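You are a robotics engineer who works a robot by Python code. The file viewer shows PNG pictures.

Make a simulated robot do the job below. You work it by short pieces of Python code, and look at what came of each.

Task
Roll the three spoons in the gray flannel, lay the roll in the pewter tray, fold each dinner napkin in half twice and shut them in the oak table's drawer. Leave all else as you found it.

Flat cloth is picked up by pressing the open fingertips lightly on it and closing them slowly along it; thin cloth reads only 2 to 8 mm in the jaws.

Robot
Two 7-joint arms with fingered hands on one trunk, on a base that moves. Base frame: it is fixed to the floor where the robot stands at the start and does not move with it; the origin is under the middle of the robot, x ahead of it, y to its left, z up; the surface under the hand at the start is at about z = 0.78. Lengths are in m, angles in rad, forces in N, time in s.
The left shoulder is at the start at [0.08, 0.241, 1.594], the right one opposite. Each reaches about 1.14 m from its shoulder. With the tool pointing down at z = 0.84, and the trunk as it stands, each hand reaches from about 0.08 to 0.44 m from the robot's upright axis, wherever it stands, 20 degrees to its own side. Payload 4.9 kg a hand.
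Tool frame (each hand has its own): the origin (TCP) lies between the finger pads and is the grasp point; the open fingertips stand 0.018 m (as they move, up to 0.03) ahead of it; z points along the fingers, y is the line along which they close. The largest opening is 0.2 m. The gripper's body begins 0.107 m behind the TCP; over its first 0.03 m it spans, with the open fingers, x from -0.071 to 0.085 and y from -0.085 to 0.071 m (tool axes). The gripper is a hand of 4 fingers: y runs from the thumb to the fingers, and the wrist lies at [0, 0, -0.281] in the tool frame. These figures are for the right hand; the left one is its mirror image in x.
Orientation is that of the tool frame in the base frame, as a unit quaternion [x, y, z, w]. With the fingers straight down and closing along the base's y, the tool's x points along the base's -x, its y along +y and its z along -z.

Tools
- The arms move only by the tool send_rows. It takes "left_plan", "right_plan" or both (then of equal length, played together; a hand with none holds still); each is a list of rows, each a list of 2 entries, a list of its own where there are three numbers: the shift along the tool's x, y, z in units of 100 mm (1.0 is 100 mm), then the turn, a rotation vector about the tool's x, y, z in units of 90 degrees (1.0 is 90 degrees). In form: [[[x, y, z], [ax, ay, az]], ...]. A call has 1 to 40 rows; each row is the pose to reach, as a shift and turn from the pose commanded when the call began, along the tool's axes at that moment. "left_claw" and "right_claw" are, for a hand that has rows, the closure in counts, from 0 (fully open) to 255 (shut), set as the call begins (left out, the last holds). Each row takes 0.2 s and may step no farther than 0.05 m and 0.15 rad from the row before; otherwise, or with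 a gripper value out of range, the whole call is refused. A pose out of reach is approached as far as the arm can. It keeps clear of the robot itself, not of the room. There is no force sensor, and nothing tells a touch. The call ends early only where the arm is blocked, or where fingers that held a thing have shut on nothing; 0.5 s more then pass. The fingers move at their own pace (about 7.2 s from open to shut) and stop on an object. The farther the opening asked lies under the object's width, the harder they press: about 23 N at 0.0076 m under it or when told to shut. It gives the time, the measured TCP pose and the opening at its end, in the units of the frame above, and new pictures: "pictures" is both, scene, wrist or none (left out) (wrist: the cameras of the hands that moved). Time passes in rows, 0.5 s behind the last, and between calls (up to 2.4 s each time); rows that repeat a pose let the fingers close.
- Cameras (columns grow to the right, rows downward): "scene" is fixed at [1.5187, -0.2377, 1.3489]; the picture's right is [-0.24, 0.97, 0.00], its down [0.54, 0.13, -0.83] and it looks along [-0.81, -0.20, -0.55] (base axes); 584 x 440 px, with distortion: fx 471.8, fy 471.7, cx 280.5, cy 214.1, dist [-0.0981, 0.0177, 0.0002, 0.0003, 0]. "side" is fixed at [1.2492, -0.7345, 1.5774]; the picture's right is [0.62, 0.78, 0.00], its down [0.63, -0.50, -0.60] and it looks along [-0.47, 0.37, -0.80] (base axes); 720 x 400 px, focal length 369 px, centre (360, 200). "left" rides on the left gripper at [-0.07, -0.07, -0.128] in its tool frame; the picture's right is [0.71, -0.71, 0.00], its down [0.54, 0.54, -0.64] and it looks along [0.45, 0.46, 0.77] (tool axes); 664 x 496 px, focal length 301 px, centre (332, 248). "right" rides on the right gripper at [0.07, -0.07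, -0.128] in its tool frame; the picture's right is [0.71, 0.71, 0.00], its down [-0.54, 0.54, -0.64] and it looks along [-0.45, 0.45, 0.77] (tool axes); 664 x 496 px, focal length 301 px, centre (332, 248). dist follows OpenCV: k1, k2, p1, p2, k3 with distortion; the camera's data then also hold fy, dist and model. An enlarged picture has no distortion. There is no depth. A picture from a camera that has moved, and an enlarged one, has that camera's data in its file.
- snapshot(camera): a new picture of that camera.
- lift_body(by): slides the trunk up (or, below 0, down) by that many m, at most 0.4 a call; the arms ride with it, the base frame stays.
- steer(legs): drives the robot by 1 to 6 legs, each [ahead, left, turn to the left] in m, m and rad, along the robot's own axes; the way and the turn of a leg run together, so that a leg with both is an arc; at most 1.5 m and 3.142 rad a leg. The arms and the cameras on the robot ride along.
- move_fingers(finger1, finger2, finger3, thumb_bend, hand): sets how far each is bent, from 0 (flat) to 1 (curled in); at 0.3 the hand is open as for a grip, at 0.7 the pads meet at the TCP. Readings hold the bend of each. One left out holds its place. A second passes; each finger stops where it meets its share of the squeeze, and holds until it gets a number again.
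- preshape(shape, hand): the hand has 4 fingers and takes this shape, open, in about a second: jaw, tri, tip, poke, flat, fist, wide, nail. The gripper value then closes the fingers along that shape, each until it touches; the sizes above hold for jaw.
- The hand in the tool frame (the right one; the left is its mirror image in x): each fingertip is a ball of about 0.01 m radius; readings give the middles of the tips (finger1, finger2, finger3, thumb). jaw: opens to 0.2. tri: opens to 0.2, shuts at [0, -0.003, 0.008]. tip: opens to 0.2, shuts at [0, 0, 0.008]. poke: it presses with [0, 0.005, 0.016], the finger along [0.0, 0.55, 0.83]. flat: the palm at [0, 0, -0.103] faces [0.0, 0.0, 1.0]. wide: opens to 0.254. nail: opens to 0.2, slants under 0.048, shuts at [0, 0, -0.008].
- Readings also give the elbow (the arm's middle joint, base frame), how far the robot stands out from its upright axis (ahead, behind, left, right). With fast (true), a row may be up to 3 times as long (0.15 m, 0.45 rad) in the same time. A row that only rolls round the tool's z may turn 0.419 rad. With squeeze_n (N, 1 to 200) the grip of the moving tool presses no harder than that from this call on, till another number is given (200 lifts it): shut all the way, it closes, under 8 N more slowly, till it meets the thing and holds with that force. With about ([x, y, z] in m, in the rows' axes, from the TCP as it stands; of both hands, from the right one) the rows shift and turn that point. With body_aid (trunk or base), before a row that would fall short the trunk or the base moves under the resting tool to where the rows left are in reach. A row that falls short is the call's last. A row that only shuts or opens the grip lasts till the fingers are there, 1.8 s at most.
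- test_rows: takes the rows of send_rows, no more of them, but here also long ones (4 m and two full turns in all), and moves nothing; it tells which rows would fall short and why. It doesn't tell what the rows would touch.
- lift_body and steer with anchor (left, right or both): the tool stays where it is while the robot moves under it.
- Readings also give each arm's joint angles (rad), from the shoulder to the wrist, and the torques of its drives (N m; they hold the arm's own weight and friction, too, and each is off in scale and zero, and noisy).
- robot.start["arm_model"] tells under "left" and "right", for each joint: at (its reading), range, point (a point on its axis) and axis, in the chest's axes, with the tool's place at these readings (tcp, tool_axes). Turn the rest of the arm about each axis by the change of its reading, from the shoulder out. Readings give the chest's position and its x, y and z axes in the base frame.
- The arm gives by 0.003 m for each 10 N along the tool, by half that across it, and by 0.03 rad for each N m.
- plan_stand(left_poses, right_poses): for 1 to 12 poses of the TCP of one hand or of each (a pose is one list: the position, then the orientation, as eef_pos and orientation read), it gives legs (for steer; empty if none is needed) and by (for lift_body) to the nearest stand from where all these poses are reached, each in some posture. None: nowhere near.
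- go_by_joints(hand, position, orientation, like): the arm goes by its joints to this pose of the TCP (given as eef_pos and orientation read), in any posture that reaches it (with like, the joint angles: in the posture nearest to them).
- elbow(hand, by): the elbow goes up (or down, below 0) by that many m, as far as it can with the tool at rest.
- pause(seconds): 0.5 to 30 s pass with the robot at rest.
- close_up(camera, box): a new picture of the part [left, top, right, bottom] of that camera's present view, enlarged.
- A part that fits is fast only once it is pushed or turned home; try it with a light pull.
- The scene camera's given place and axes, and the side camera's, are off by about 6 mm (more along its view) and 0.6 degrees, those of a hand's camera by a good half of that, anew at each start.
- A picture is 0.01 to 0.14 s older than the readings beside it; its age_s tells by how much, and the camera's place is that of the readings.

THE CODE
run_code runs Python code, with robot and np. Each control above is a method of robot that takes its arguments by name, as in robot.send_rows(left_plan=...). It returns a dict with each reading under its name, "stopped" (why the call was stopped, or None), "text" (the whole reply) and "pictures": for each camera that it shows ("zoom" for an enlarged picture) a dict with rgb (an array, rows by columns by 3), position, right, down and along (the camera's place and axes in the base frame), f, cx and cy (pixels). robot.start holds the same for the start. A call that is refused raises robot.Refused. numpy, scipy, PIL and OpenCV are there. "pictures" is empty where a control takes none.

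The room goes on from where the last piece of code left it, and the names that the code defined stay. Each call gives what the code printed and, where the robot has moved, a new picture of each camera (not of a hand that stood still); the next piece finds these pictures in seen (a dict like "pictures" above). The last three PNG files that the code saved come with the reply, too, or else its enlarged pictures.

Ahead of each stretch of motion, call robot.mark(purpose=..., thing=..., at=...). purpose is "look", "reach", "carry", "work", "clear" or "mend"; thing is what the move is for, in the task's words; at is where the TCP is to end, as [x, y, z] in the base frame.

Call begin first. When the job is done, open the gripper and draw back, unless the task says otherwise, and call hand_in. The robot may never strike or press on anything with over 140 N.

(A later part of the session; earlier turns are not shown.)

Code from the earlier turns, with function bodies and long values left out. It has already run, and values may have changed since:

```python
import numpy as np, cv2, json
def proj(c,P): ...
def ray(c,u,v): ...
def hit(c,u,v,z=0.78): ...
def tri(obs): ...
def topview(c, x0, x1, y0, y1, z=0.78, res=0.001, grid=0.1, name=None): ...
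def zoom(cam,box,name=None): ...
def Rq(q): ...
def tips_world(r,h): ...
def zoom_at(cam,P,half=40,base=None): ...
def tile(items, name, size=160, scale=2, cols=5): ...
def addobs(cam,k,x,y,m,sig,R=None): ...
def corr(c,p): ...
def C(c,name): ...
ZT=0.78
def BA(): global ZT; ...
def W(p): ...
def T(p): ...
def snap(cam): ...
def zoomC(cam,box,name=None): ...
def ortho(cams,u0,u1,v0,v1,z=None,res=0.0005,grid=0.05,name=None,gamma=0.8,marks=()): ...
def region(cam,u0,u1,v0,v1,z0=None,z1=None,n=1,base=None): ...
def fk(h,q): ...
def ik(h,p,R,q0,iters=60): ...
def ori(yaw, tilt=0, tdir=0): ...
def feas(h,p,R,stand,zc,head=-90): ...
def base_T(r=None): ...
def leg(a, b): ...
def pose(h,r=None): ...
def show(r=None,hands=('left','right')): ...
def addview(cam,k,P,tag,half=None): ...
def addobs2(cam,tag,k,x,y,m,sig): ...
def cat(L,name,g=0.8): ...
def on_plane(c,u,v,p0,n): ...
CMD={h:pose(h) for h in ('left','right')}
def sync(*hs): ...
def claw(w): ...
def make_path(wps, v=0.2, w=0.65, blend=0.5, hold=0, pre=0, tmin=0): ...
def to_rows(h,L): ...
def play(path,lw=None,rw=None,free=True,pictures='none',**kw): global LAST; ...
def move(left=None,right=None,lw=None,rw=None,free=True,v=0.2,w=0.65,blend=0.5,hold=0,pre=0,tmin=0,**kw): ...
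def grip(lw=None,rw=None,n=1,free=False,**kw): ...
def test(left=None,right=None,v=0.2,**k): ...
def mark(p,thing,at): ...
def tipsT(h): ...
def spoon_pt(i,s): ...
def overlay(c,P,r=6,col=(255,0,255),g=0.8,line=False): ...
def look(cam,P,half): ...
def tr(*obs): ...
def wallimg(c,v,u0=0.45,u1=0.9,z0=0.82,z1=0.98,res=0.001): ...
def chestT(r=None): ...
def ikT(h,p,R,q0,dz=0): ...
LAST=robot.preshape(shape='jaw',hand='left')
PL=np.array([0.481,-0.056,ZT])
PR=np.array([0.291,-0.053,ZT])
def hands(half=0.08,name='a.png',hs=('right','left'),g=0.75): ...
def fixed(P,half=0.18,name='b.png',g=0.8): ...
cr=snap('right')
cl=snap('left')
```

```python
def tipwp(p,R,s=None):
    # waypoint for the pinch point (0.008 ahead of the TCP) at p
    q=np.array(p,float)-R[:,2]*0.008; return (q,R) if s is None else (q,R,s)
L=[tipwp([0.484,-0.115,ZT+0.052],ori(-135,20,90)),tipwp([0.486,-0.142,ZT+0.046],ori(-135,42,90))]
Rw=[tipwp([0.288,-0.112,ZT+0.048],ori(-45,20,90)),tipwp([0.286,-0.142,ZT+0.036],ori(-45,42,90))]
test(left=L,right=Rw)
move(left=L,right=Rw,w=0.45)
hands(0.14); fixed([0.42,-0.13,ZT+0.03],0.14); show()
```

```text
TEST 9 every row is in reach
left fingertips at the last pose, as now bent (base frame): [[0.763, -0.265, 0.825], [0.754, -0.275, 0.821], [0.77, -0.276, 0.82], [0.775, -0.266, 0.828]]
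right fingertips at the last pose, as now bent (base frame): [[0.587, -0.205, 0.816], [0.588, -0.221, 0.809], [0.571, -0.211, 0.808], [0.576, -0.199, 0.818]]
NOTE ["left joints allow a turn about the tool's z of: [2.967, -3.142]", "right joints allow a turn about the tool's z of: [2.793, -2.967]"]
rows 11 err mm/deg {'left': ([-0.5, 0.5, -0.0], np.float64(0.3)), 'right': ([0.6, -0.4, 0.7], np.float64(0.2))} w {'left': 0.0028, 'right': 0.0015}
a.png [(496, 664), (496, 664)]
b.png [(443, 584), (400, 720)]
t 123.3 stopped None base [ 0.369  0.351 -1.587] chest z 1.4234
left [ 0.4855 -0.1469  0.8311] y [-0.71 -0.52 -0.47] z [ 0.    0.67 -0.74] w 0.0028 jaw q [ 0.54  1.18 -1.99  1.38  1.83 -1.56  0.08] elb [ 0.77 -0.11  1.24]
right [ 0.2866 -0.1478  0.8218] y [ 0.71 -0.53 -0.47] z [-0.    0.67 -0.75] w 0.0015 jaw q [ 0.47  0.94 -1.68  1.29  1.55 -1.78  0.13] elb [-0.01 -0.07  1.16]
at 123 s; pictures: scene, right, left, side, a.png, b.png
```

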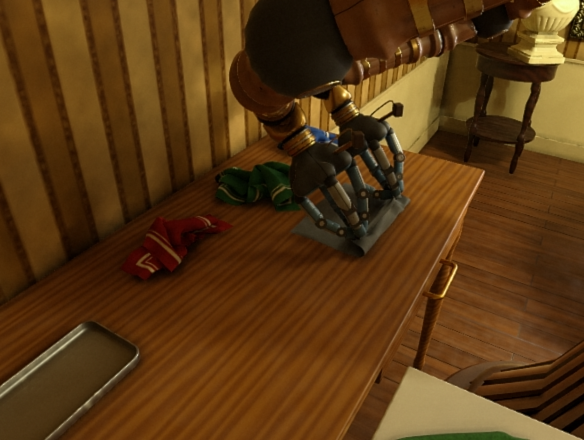

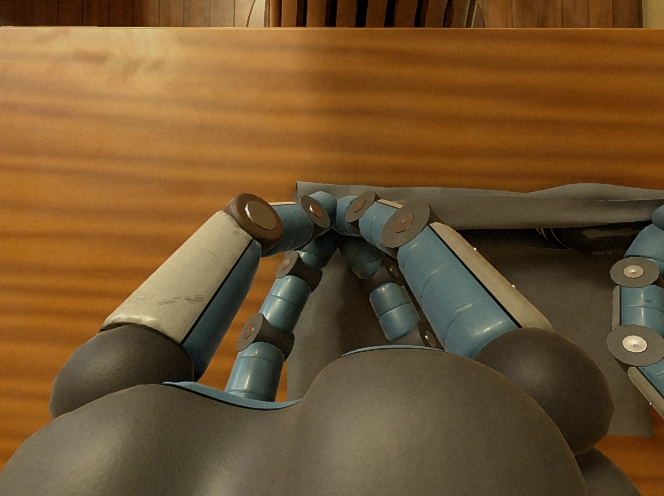

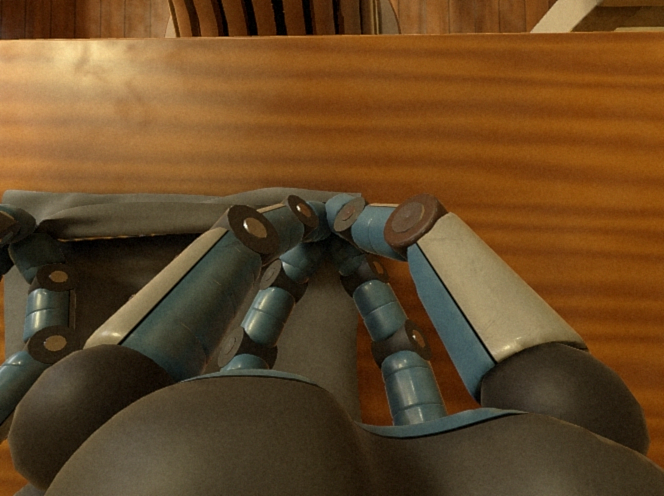

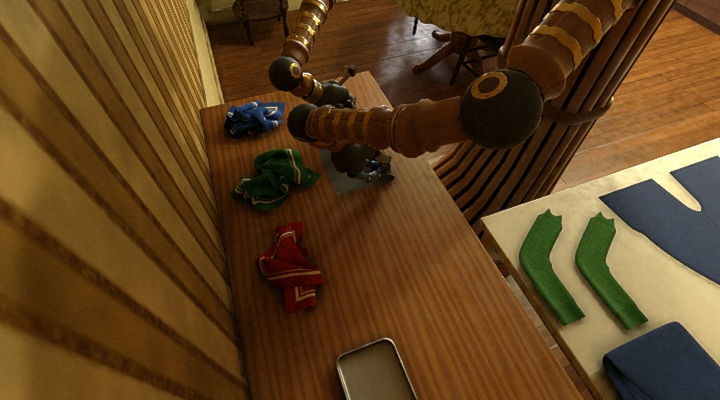

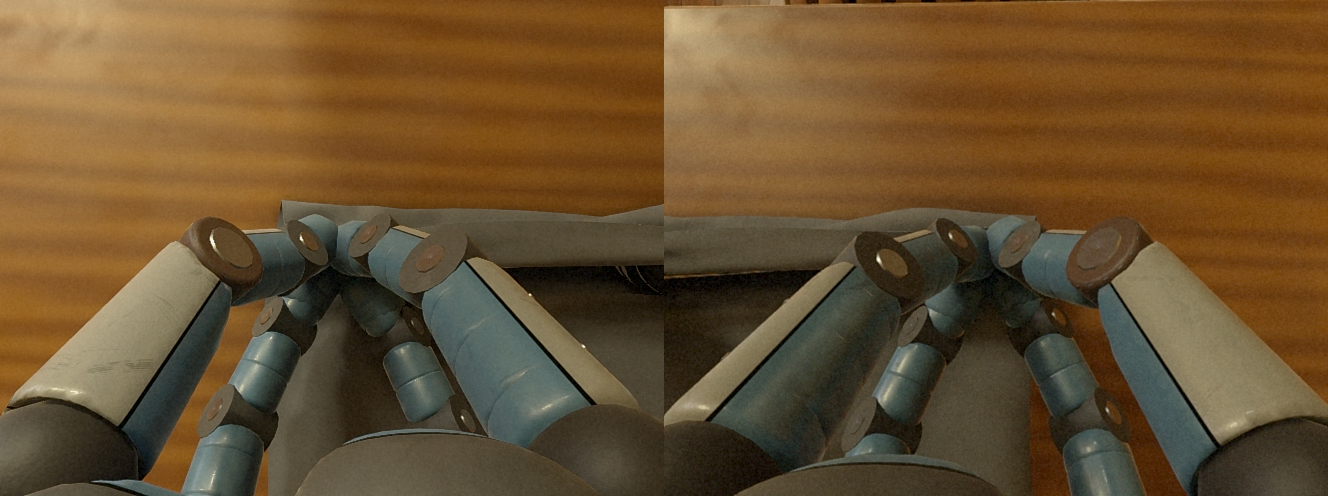

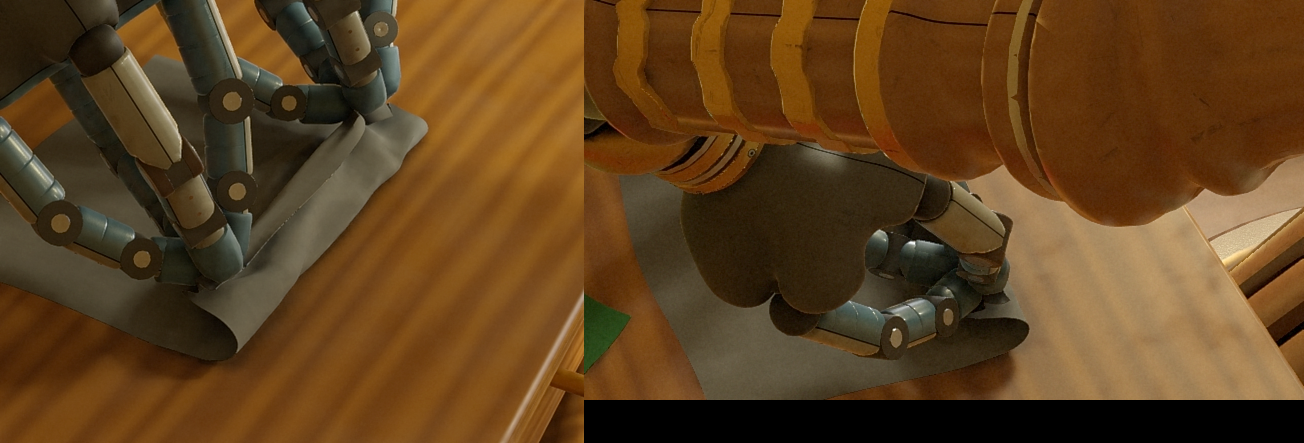

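```python
L=[tipwp([0.487,-0.170,ZT+0.039],ori(-135,52,90))]
Rw=[tipwp([0.285,-0.166,ZT+0.033],ori(-45,52,90))]
test(left=L,right=Rw)
move(left=L,right=Rw,v=0.03)
hands(0.14); fixed([0.44,-0.15,ZT+0.03],0.12); show()
```

```text
TEST 4 every row is in reach
left fingertips at the last pose, as now bent (base frame): [[0.755, -0.292, 0.819], [0.747, -0.302, 0.812], [0.763, -0.303, 0.812], [0.767, -0.294, 0.822]]
right fingertips at the last pose, as now bent (base frame): [[0.579, -0.227, 0.813], [0.58, -0.241, 0.803], [0.563, -0.232, 0.802], [0.567, -0.223, 0.816]]
NOTE ["left joints allow a turn about the tool's z of: [2.793, -3.316]", "right joints allow a turn about the tool's z of: [3.142, -2.793]"]
rows 8 err mm/deg {'left': ([0.2, -0.9, -0.0], np.float64(0.3)), 'right': ([0.2, -0.2, -0.8], np.float64(0.2))} w {'left': 0.0028, 'right': 0.0015}
a.png [(496, 664), (496, 664)]
b.png [(443, 584), (400, 720)]
t 125.4 stopped None base [ 0.369  0.351 -1.587] chest z 1.4234
left [ 0.4872 -0.1772  0.8231] y [-0.71 -0.44 -0.56] z [-0.01  0.79 -0.62] w 0.0028 jaw q [ 0.39  1.12 -1.93  1.02  1.94 -1.74 -0.1 ] elb [ 0.71 -0.12  1.21]
right [ 0.2852 -0.1725  0.8163] y [ 0.71 -0.43 -0.56] z [-0.    0.79 -0.61] w 0.0015 jaw q [ 0.27  0.95 -1.6   0.92  1.66 -1.89 -0.06] elb [ 0.06 -0.09  1.16]
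at 125 s; pictures: scene, right, left, side, a.png, b.png
```

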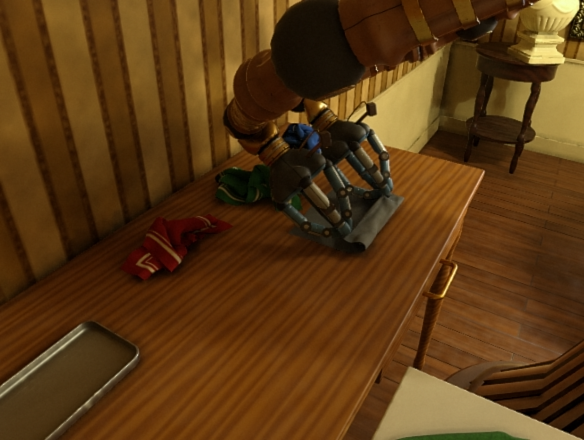

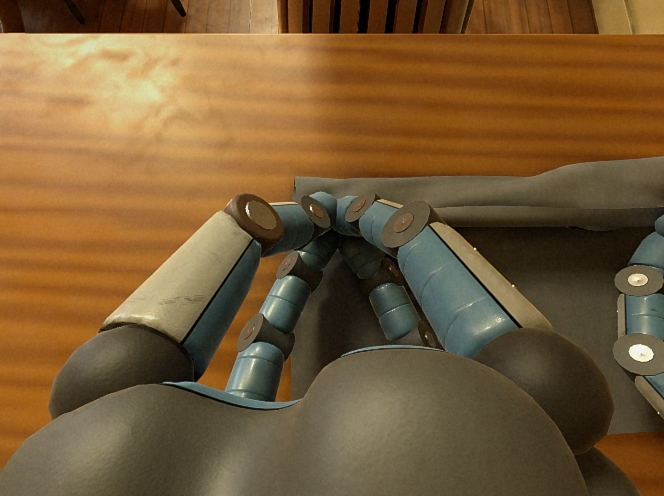

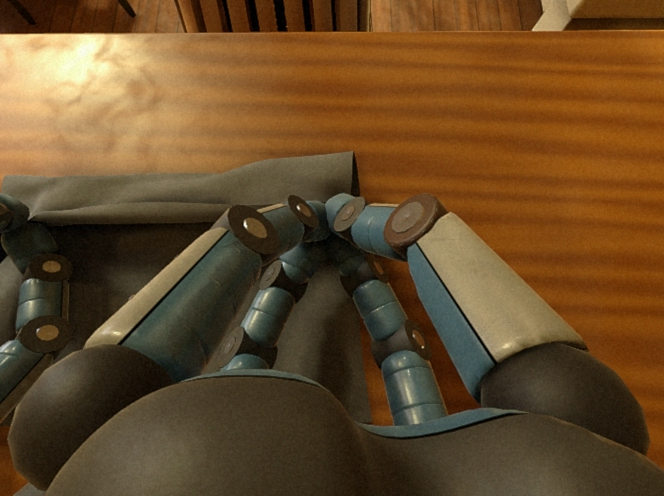

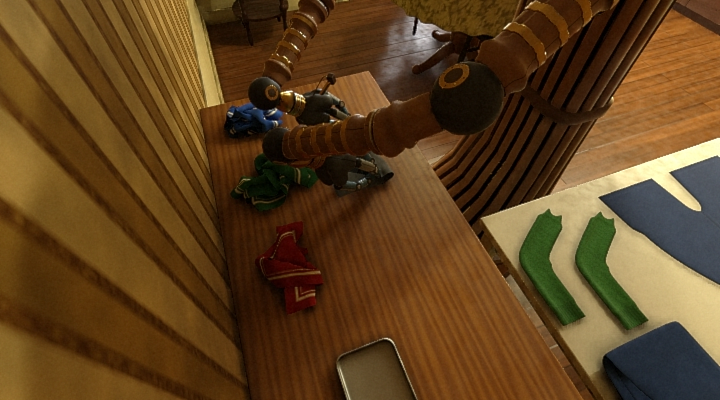

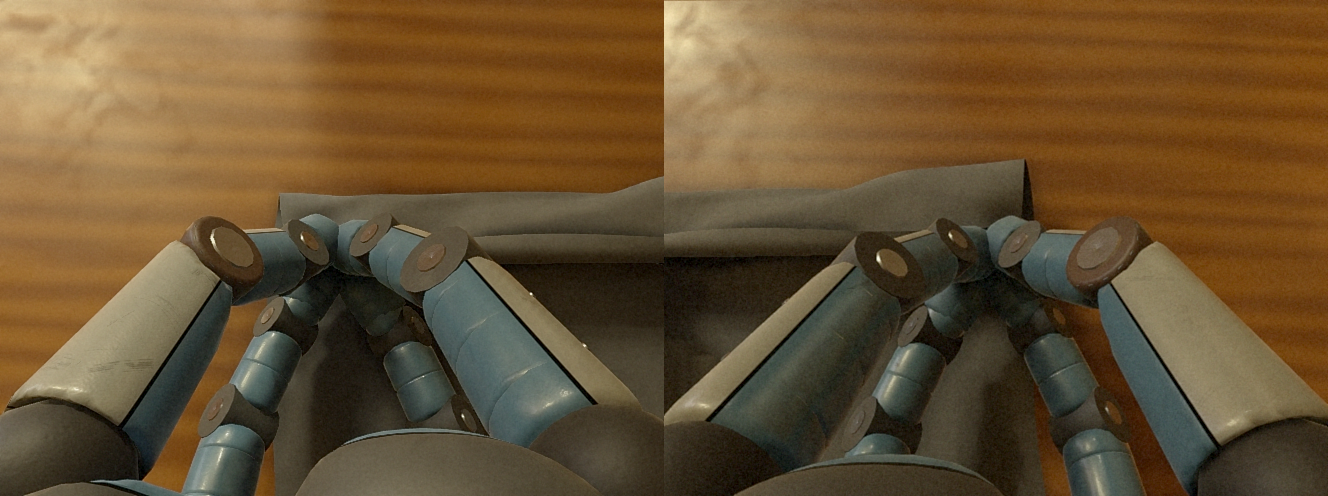

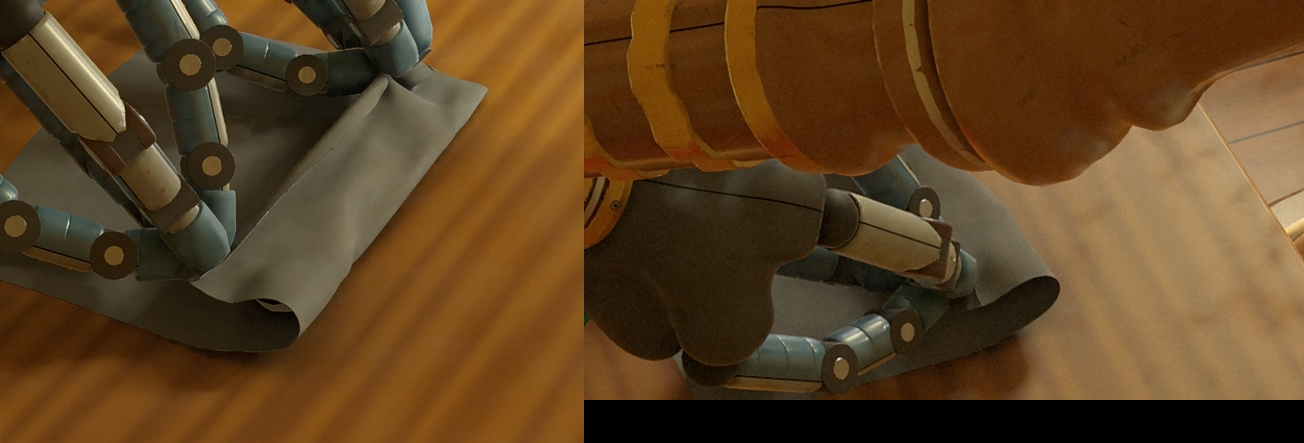

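```python
mark('clear','gray flannel',[0.485,-0.24,ZT+0.09])
pl,Rl=CMD['left']; pr,Rr=CMD['right']
move(left=[(pl+[0,-0.002,0.005],None)],right=[(pr+[0,-0.002,0.006],None)],lw=0.04,rw=0.04,tmin=0.9)
move(left=[(pl+[0.003,-0.035,0.03],None,0.06),([0.485,-0.262,ZT+0.10],ori(-135))],right=[(pr+[-0.003,-0.035,0.03],None,0.06),([0.284,-0.262,ZT+0.10],ori(-45))])
hands(0.2); fixed([0.40,-0.18,ZT+0.02],0.16); show()
```

```text
NOTE ["left joints allow a turn about the tool's z of: [2.793, -3.316]", "right joints allow a turn about the tool's z of: [3.142, -2.793]"]
rows 5 err mm/deg {'left': ([0.1, -0.2, -0.5], np.float64(0.1)), 'right': ([-0.6, 0.1, -0.0], np.float64(0.2))} w {'left': 0.0403, 'right': 0.0403}
NOTE ["left joints allow a turn about the tool's z of: [3.491, -3.142]", "right joints allow a turn about the tool's z of: [3.142, -3.491]"]
rows 13 err mm/deg {'left': ([-0.0, 0.4, 0.6], np.float64(0.3)), 'right': ([-0.2, 0.1, 0.4], np.float64(0.5))} w {'left': 0.0403, 'right': 0.0403}
a.png [(496, 664), (496, 664)]
b.png [(443, 584), (400, 720)]
t 130.7 stopped None base [ 0.369  0.351 -1.587] chest z 1.4228
left [ 0.485  -0.2616  0.8798] y [-0.71 -0.71  0.  ] z [-0.  0. -1.] w 0.0403 jaw q [ 0.65  1.4  -2.02  1.82  1.28 -1.18  0.49] elb [ 0.84 -0.11  1.33]
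right [ 0.2838 -0.2619  0.8796] y [ 0.71 -0.71  0.  ] z [ 0.01  0.   -1.  ] w 0.0403 jaw q [ 0.62  1.15 -1.8   1.76  1.12 -1.44  0.42] elb [-0.09 -0.08  1.23]
at 131 s; pictures: scene, right, left, side, a.png, b.png
```

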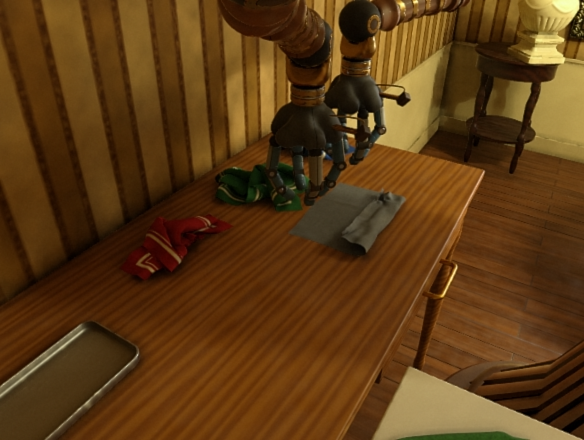

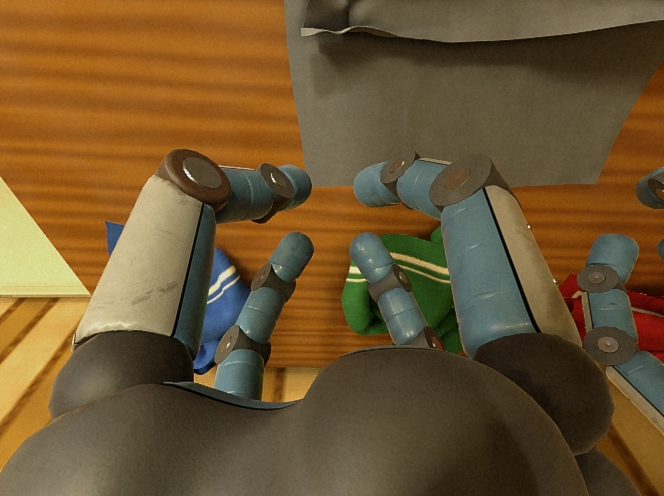

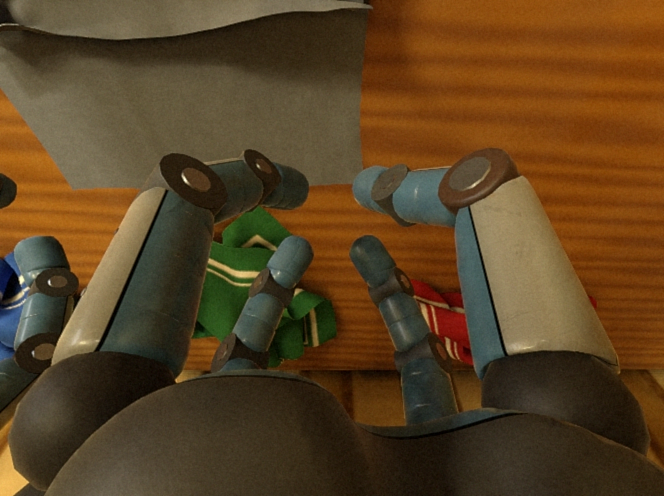

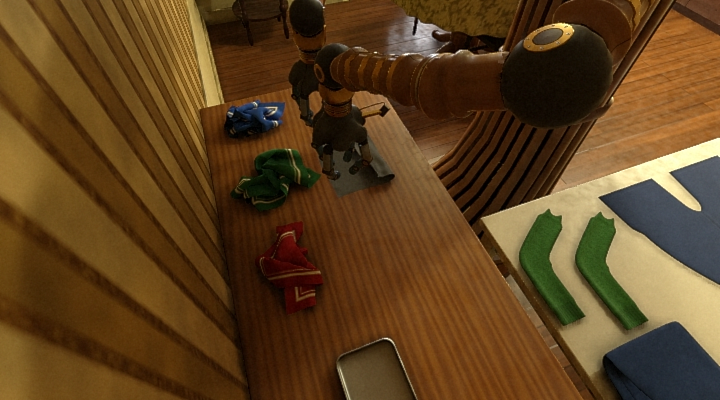

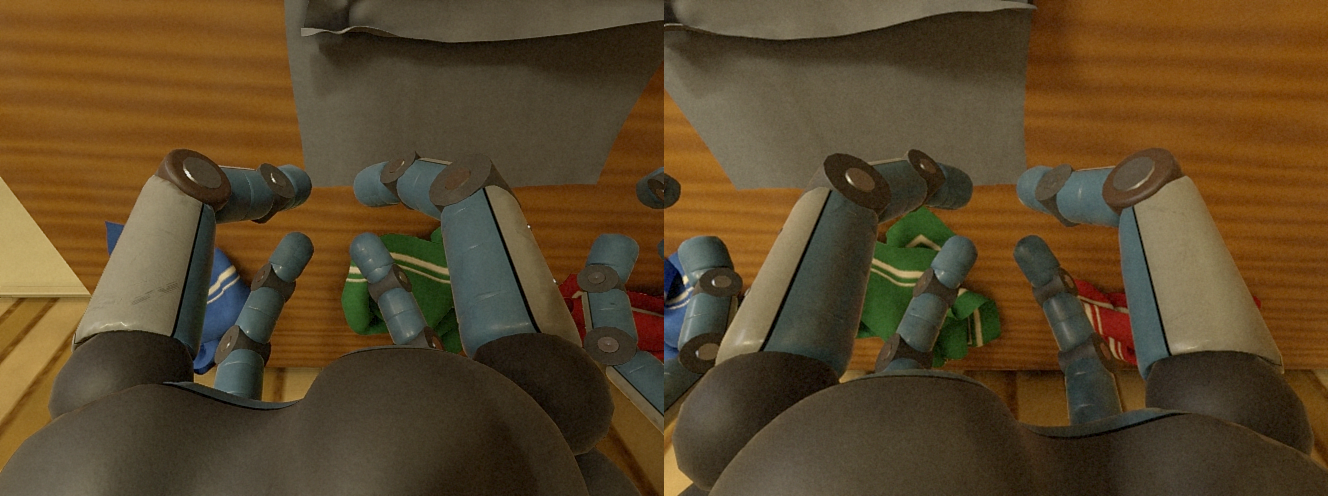

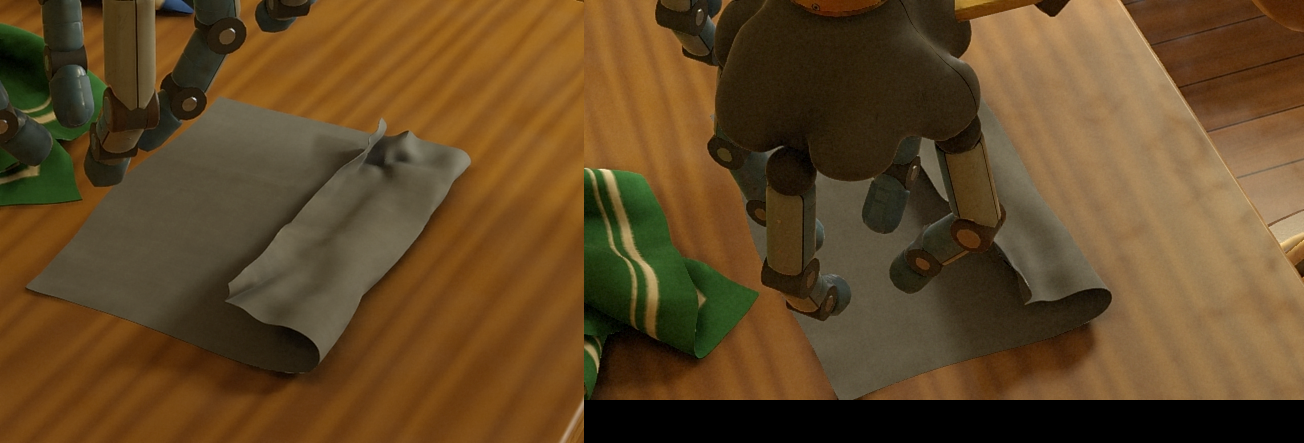

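```python
ca=look('scene',[0.40,-0.18,ZT+0.02],0.16); cb=look('side',[0.40,-0.18,ZT+0.02],0.16*1.35); cr=snap('right'); cl=snap('left')
print('hem L'); tr((ca,227,299),(cb,443,305)); print('fold L'); tr((ca,319,356),(cb,526,297)); print('hem R'); tr((ca,383,118),(cr,301,29))
print('fold R',T(hit(ca,470,160,ZT+0.012)))
print('far L',T(hit(ca,26,289,ZT+0.002)),'far R',T(hit(ca,219,96,ZT+0.002)),T(hit(cr,305,185,ZT+0.002)))
ortho([cr],0.22,0.56,-0.33,-0.08,z=ZT+0.002,name='a.png',res=0.0005)
cat([look('scene',[0.48,-0.145,ZT+0.015],0.07)['rgb'],look('scene',[0.33,-0.145,ZT+0.015],0.09)['rgb']],'b.png',0.65)
```

```text
hem L
[ 0.503  -0.1693  0.0336] err 0.8
fold L
[ 0.503  -0.1172  0.0188] err 0.6
hem R
[ 0.2662 -0.1778  0.0211] err 0.8
fold R [ 0.27035748 -0.12096334  0.79119145]
far L [ 0.51093207 -0.28312615  0.78119145] far R [ 0.26343779 -0.28922848  0.78119145] [ 0.26108042 -0.28647245  0.78119145]
b.png [(443, 584), (443, 584)]
at 131 s; pictures: a.png, b.png
```

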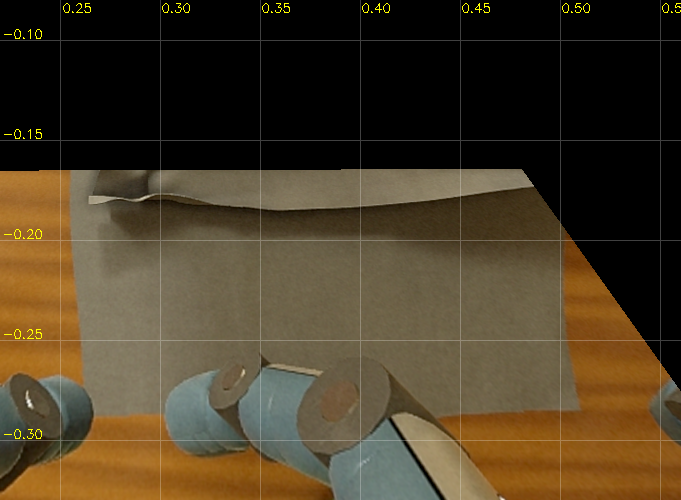

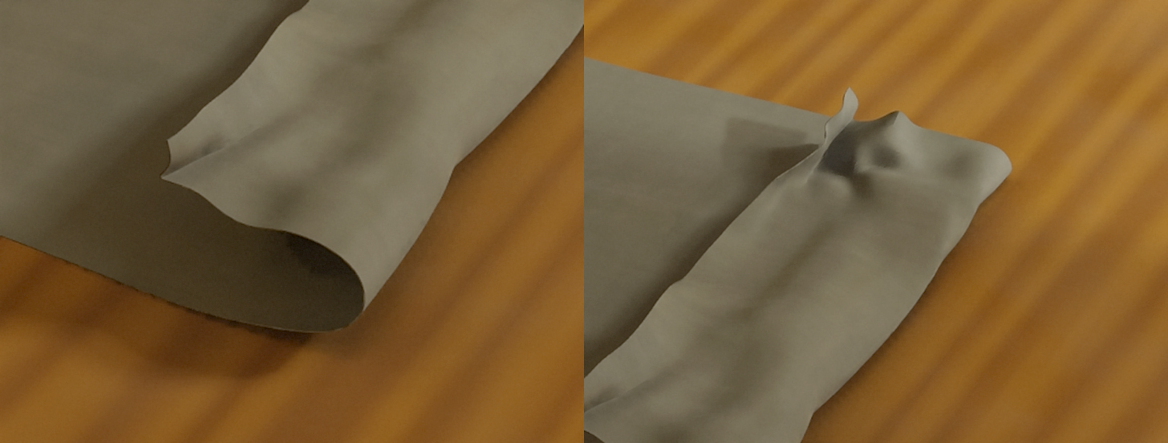

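```python
TL=np.array([0.472,-0.139,ZT]); TR=np.array([0.297,-0.141,ZT])
mark('work','gray flannel',TL+[0,0,0.026])
L=[(TL+[0,0,0.075],ori(-135),0.12),(TL+[0,0,0.0255],None,0.05)]; Rw=[(TR+[0,0,0.075],ori(-45),0.12),(TR+[0,0,0.0255],None,0.05)]
test(left=L,right=Rw)
move(left=L,right=Rw,lw=0.076,rw=0.076,free=False)
hands(0.1); fixed([0.43,-0.15,ZT+0.02],0.12); print(np.round(tipsT('left')-[0,0,ZT],3),np.round(tipsT('right')-[0,0,ZT],3))
```

```text
TEST 13 every row is in reach
left fingertips at the last pose, as now bent (base frame): [[0.744, -0.234, 0.796], [0.73, -0.274, 0.796], [0.771, -0.287, 0.796], [0.784, -0.247, 0.796]]
right fingertips at the last pose, as now bent (base frame): [[0.617, -0.194, 0.796], [0.603, -0.234, 0.796], [0.563, -0.221, 0.796], [0.577, -0.181, 0.796]]
NOTE ["left joints allow a turn about the tool's z of: [4.014, -3.316]", "right joints allow a turn about the tool's z of: [4.363, -4.014]"]
rows 13 err mm/deg {'left': ([0.7, 0.5, -0.6], np.float64(0.4)), 'right': ([-0.1, -0.2, -0.9], np.float64(0.2))} w {'left': 0.076, 'right': 0.076}
a.png [(496, 664), (496, 664)]
b.png [(443, 584), (400, 720)]
[[ 0.44  -0.106  0.017]
 [ 0.44  -0.171  0.017]
 [ 0.506 -0.173  0.016]
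 [ 0.507 -0.104  0.017]] [[ 0.33  -0.108  0.016]
 [ 0.331 -0.175  0.017]
 [ 0.264 -0.174  0.016]
 [ 0.263 -0.107  0.016]]
at 134 s; pictures: scene, right, left, side, a.png, b.png
```

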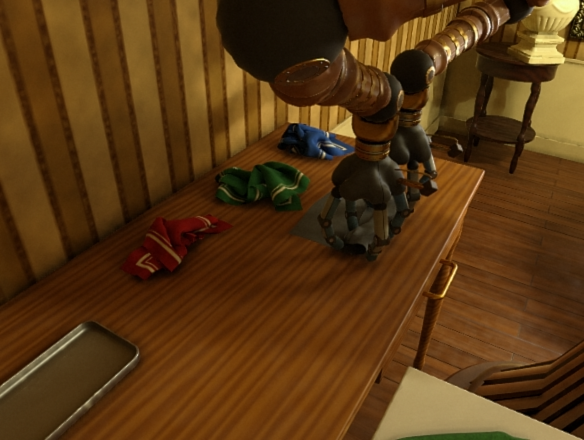

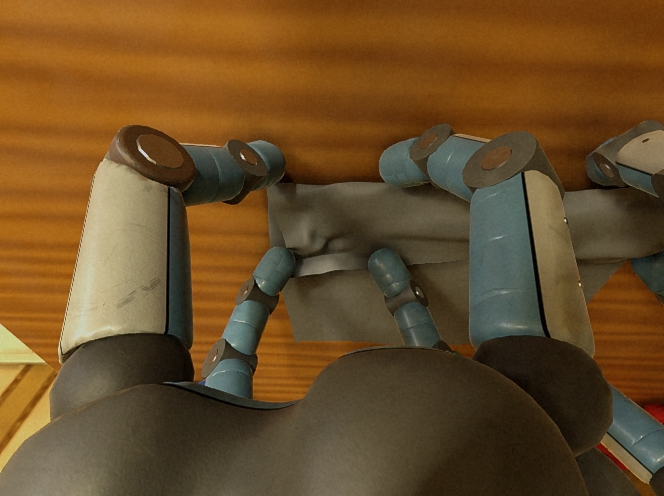

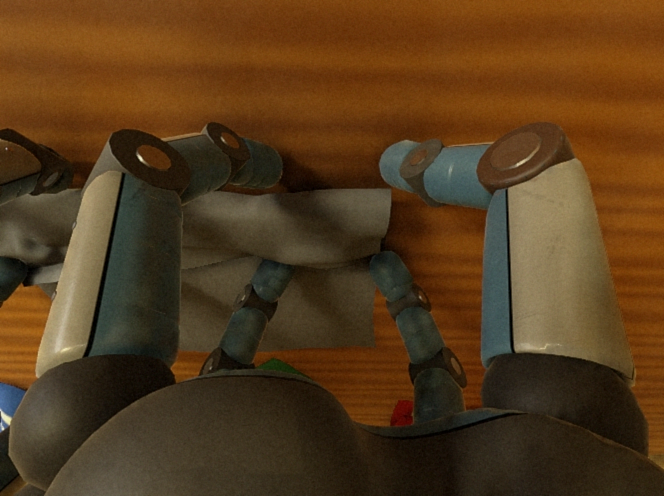

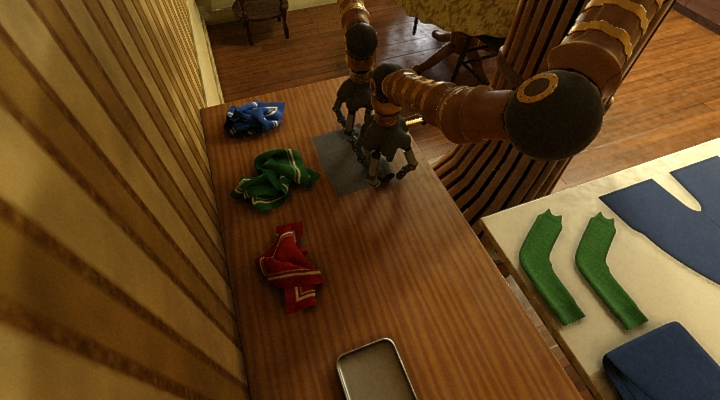

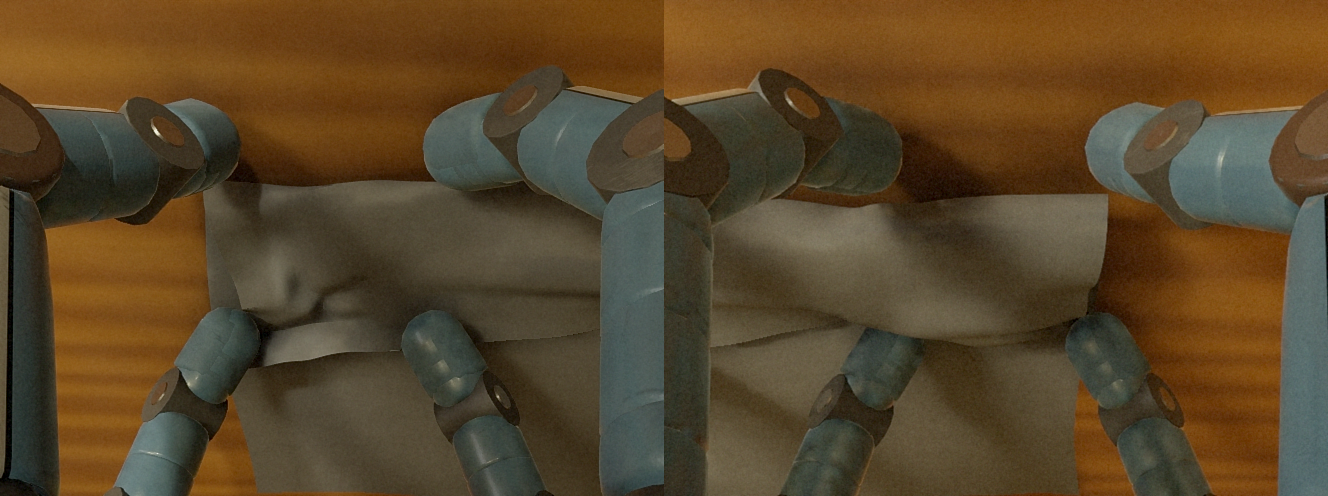

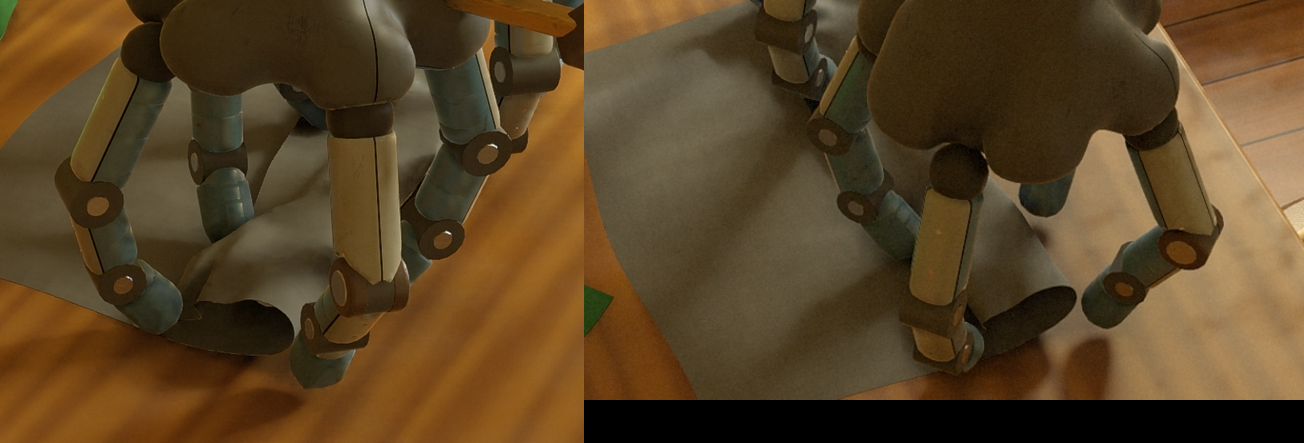

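```python
move(left=[(TL+[0,-0.001,0.0248],None)],right=[(TR+[0,0.005,0.0245],None)],lw=0.056,rw=0.036,tmin=1.5,free=False,squeeze_n=12)
hands(0.1); fixed([0.43,-0.15,ZT+0.02],0.12); print(np.round(tipsT('left')-[0,0,ZT],3),np.round(tipsT('right')-[0,0,ZT],3))
```

```text
NOTE ["left joints allow a turn about the tool's z of: [4.014, -3.316]", "right joints allow a turn about the tool's z of: [4.363, -4.014]"]
rows 8 err mm/deg {'left': ([0.3, 0.2, 0.6], np.float64(0.3)), 'right': ([-0.4, -0.1, 0.4], np.float64(0.3))} w {'left': 0.049, 'right': 0.0353}
a.png [(496, 664), (496, 664)]
b.png [(443, 584), (400, 720)]
[[ 0.449 -0.115  0.017]
 [ 0.447 -0.165  0.017]
 [ 0.497 -0.165  0.017]
 [ 0.495 -0.117  0.018]] [[ 0.316 -0.117  0.017]
 [ 0.317 -0.156  0.017]
 [ 0.277 -0.155  0.017]
 [ 0.278 -0.116  0.017]]
at 137 s; pictures: scene, right, left, side, a.png, b.png
```

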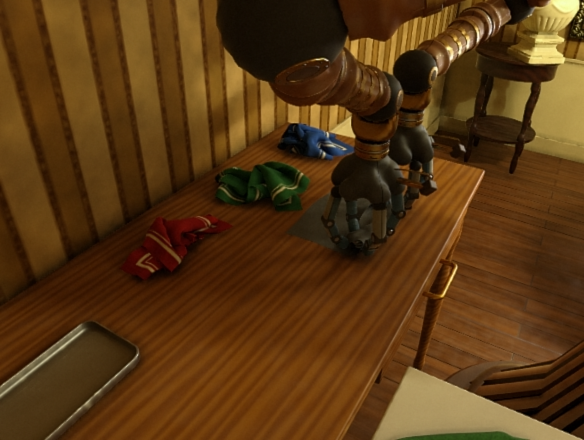

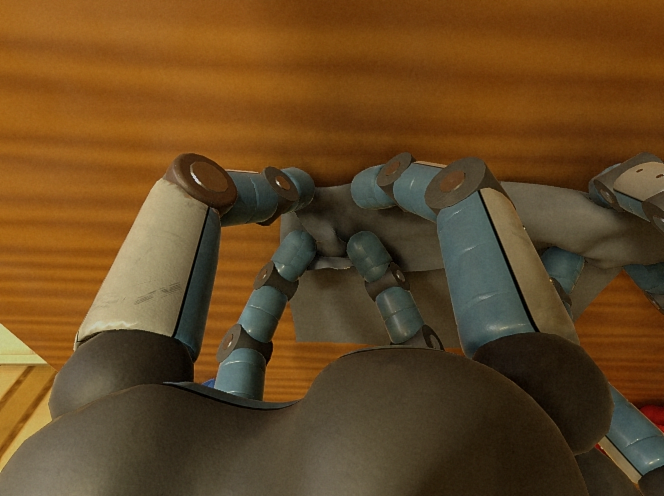

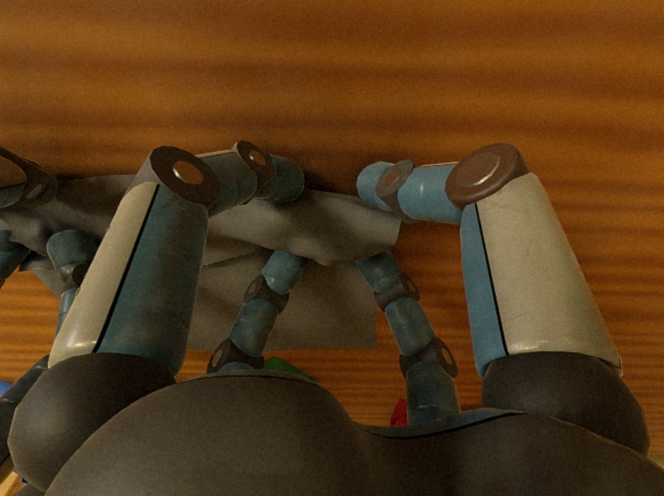

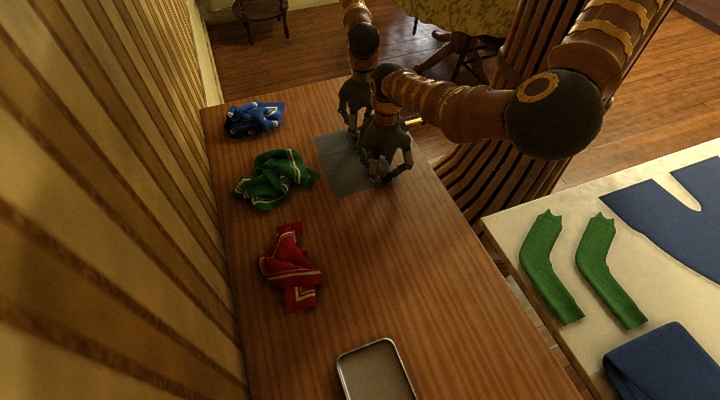

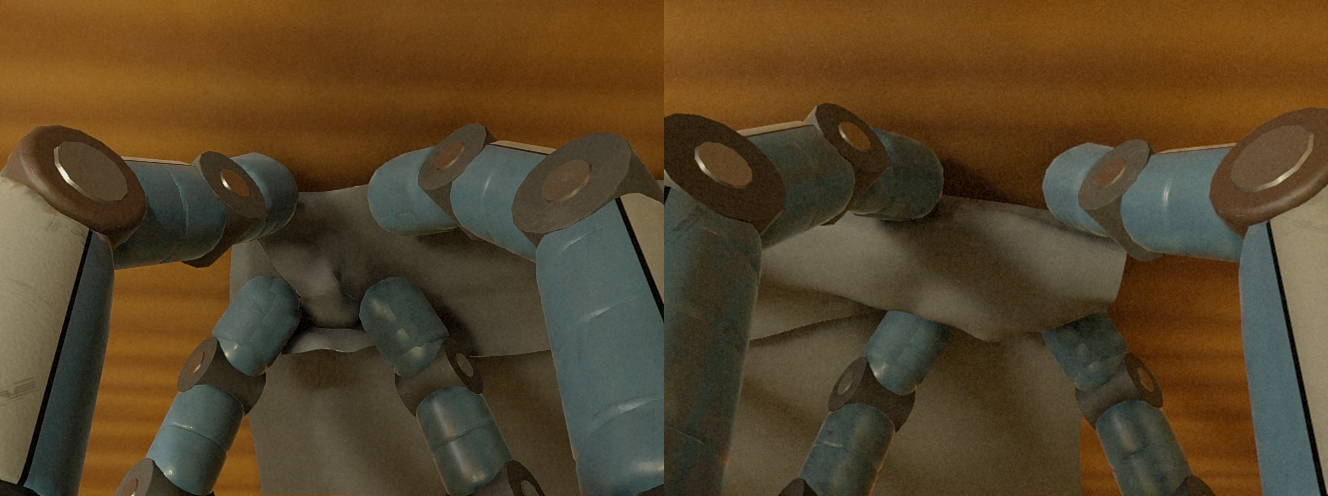

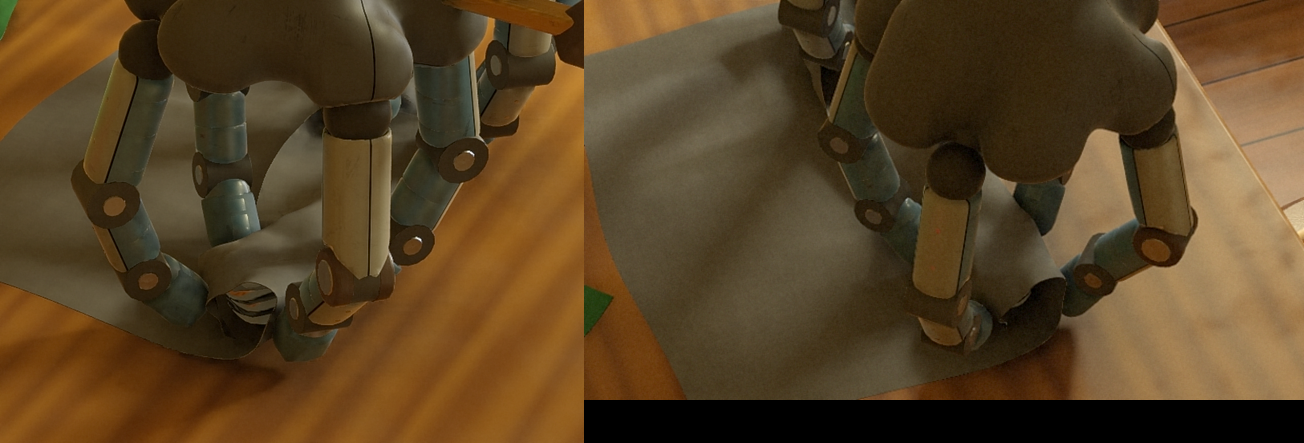

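```python
mark('clear','gray flannel',TL+[0,0,0.07])
move(left=[(TL+[0,-0.001,0.029],None)],right=[(TR+[0,0.005,0.032],None)],lw=0.078,rw=0.05,tmin=1.0,squeeze_n=200)
move(left=[(TL+[0,-0.002,0.07],None,0.07)],right=[(TR+[0,0.003,0.07],None,0.07)])
PL=np.array([0.484,-0.277,ZT]); PR=np.array([0.288,-0.279,ZT])
mark('reach','gray flannel',PL+[0,0,0.019])
move(left=[(PL+[0,0.03,0.075],ori(-135)),(PL+[0,0,0.045],None,0.08)],right=[(PR+[0,0.03,0.075],ori(-45)),(PR+[0,0,0.045],None,0.08)],lw=0.035,rw=0.035)
cr=snap('right'); cl=snap('left')
ortho([cr],0.22,0.56,-0.36,-0.12,z=ZT+0.002,name='a.png',res=0.0005,marks=tipsT('right'))
ortho([cl],0.22,0.56,-0.36,-0.12,z=ZT+0.002,name='c.png',res=0.0005,marks=tipsT('left'))
fixed([0.40,-0.18,ZT+0.02],0.14);
```

```text
NOTE ["left joints allow a turn about the tool's z of: [4.014, -3.316]", "right joints allow a turn about the tool's z of: [4.363, -4.014]"]
rows 5 err mm/deg {'left': ([0.2, 0.3, -0.8], np.float64(0.4)), 'right': ([-0.5, -0.1, -0.7], np.float64(0.2))} w {'left': 0.0775, 'right': 0.0493}
NOTE ["left joints allow a turn about the tool's z of: [4.014, -3.142]", "right joints allow a turn about the tool's z of: [3.142, -4.014]"]
rows 6 err mm/deg {'left': ([0.3, 0.4, 0.5], np.float64(0.0)), 'right': ([0.4, 0.0, -0.3], np.float64(0.1))} w {'left': 0.0778, 'right': 0.0493}
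NOTE ["left joints allow a turn about the tool's z of: [3.491, -3.316]", "right joints allow a turn about the tool's z of: [3.142, -3.491]"]
rows 8 err mm/deg {'left': ([-0.1, -0.2, 0.9], np.float64(0.5)), 'right': ([-0.2, -0.3, 0.9], np.float64(0.0))} w {'left': 0.0338, 'right': 0.0347}
b.png [(443, 584), (400, 720)]
at 142 s; pictures: scene, right, left, side, a.png, c.png, b.png
```

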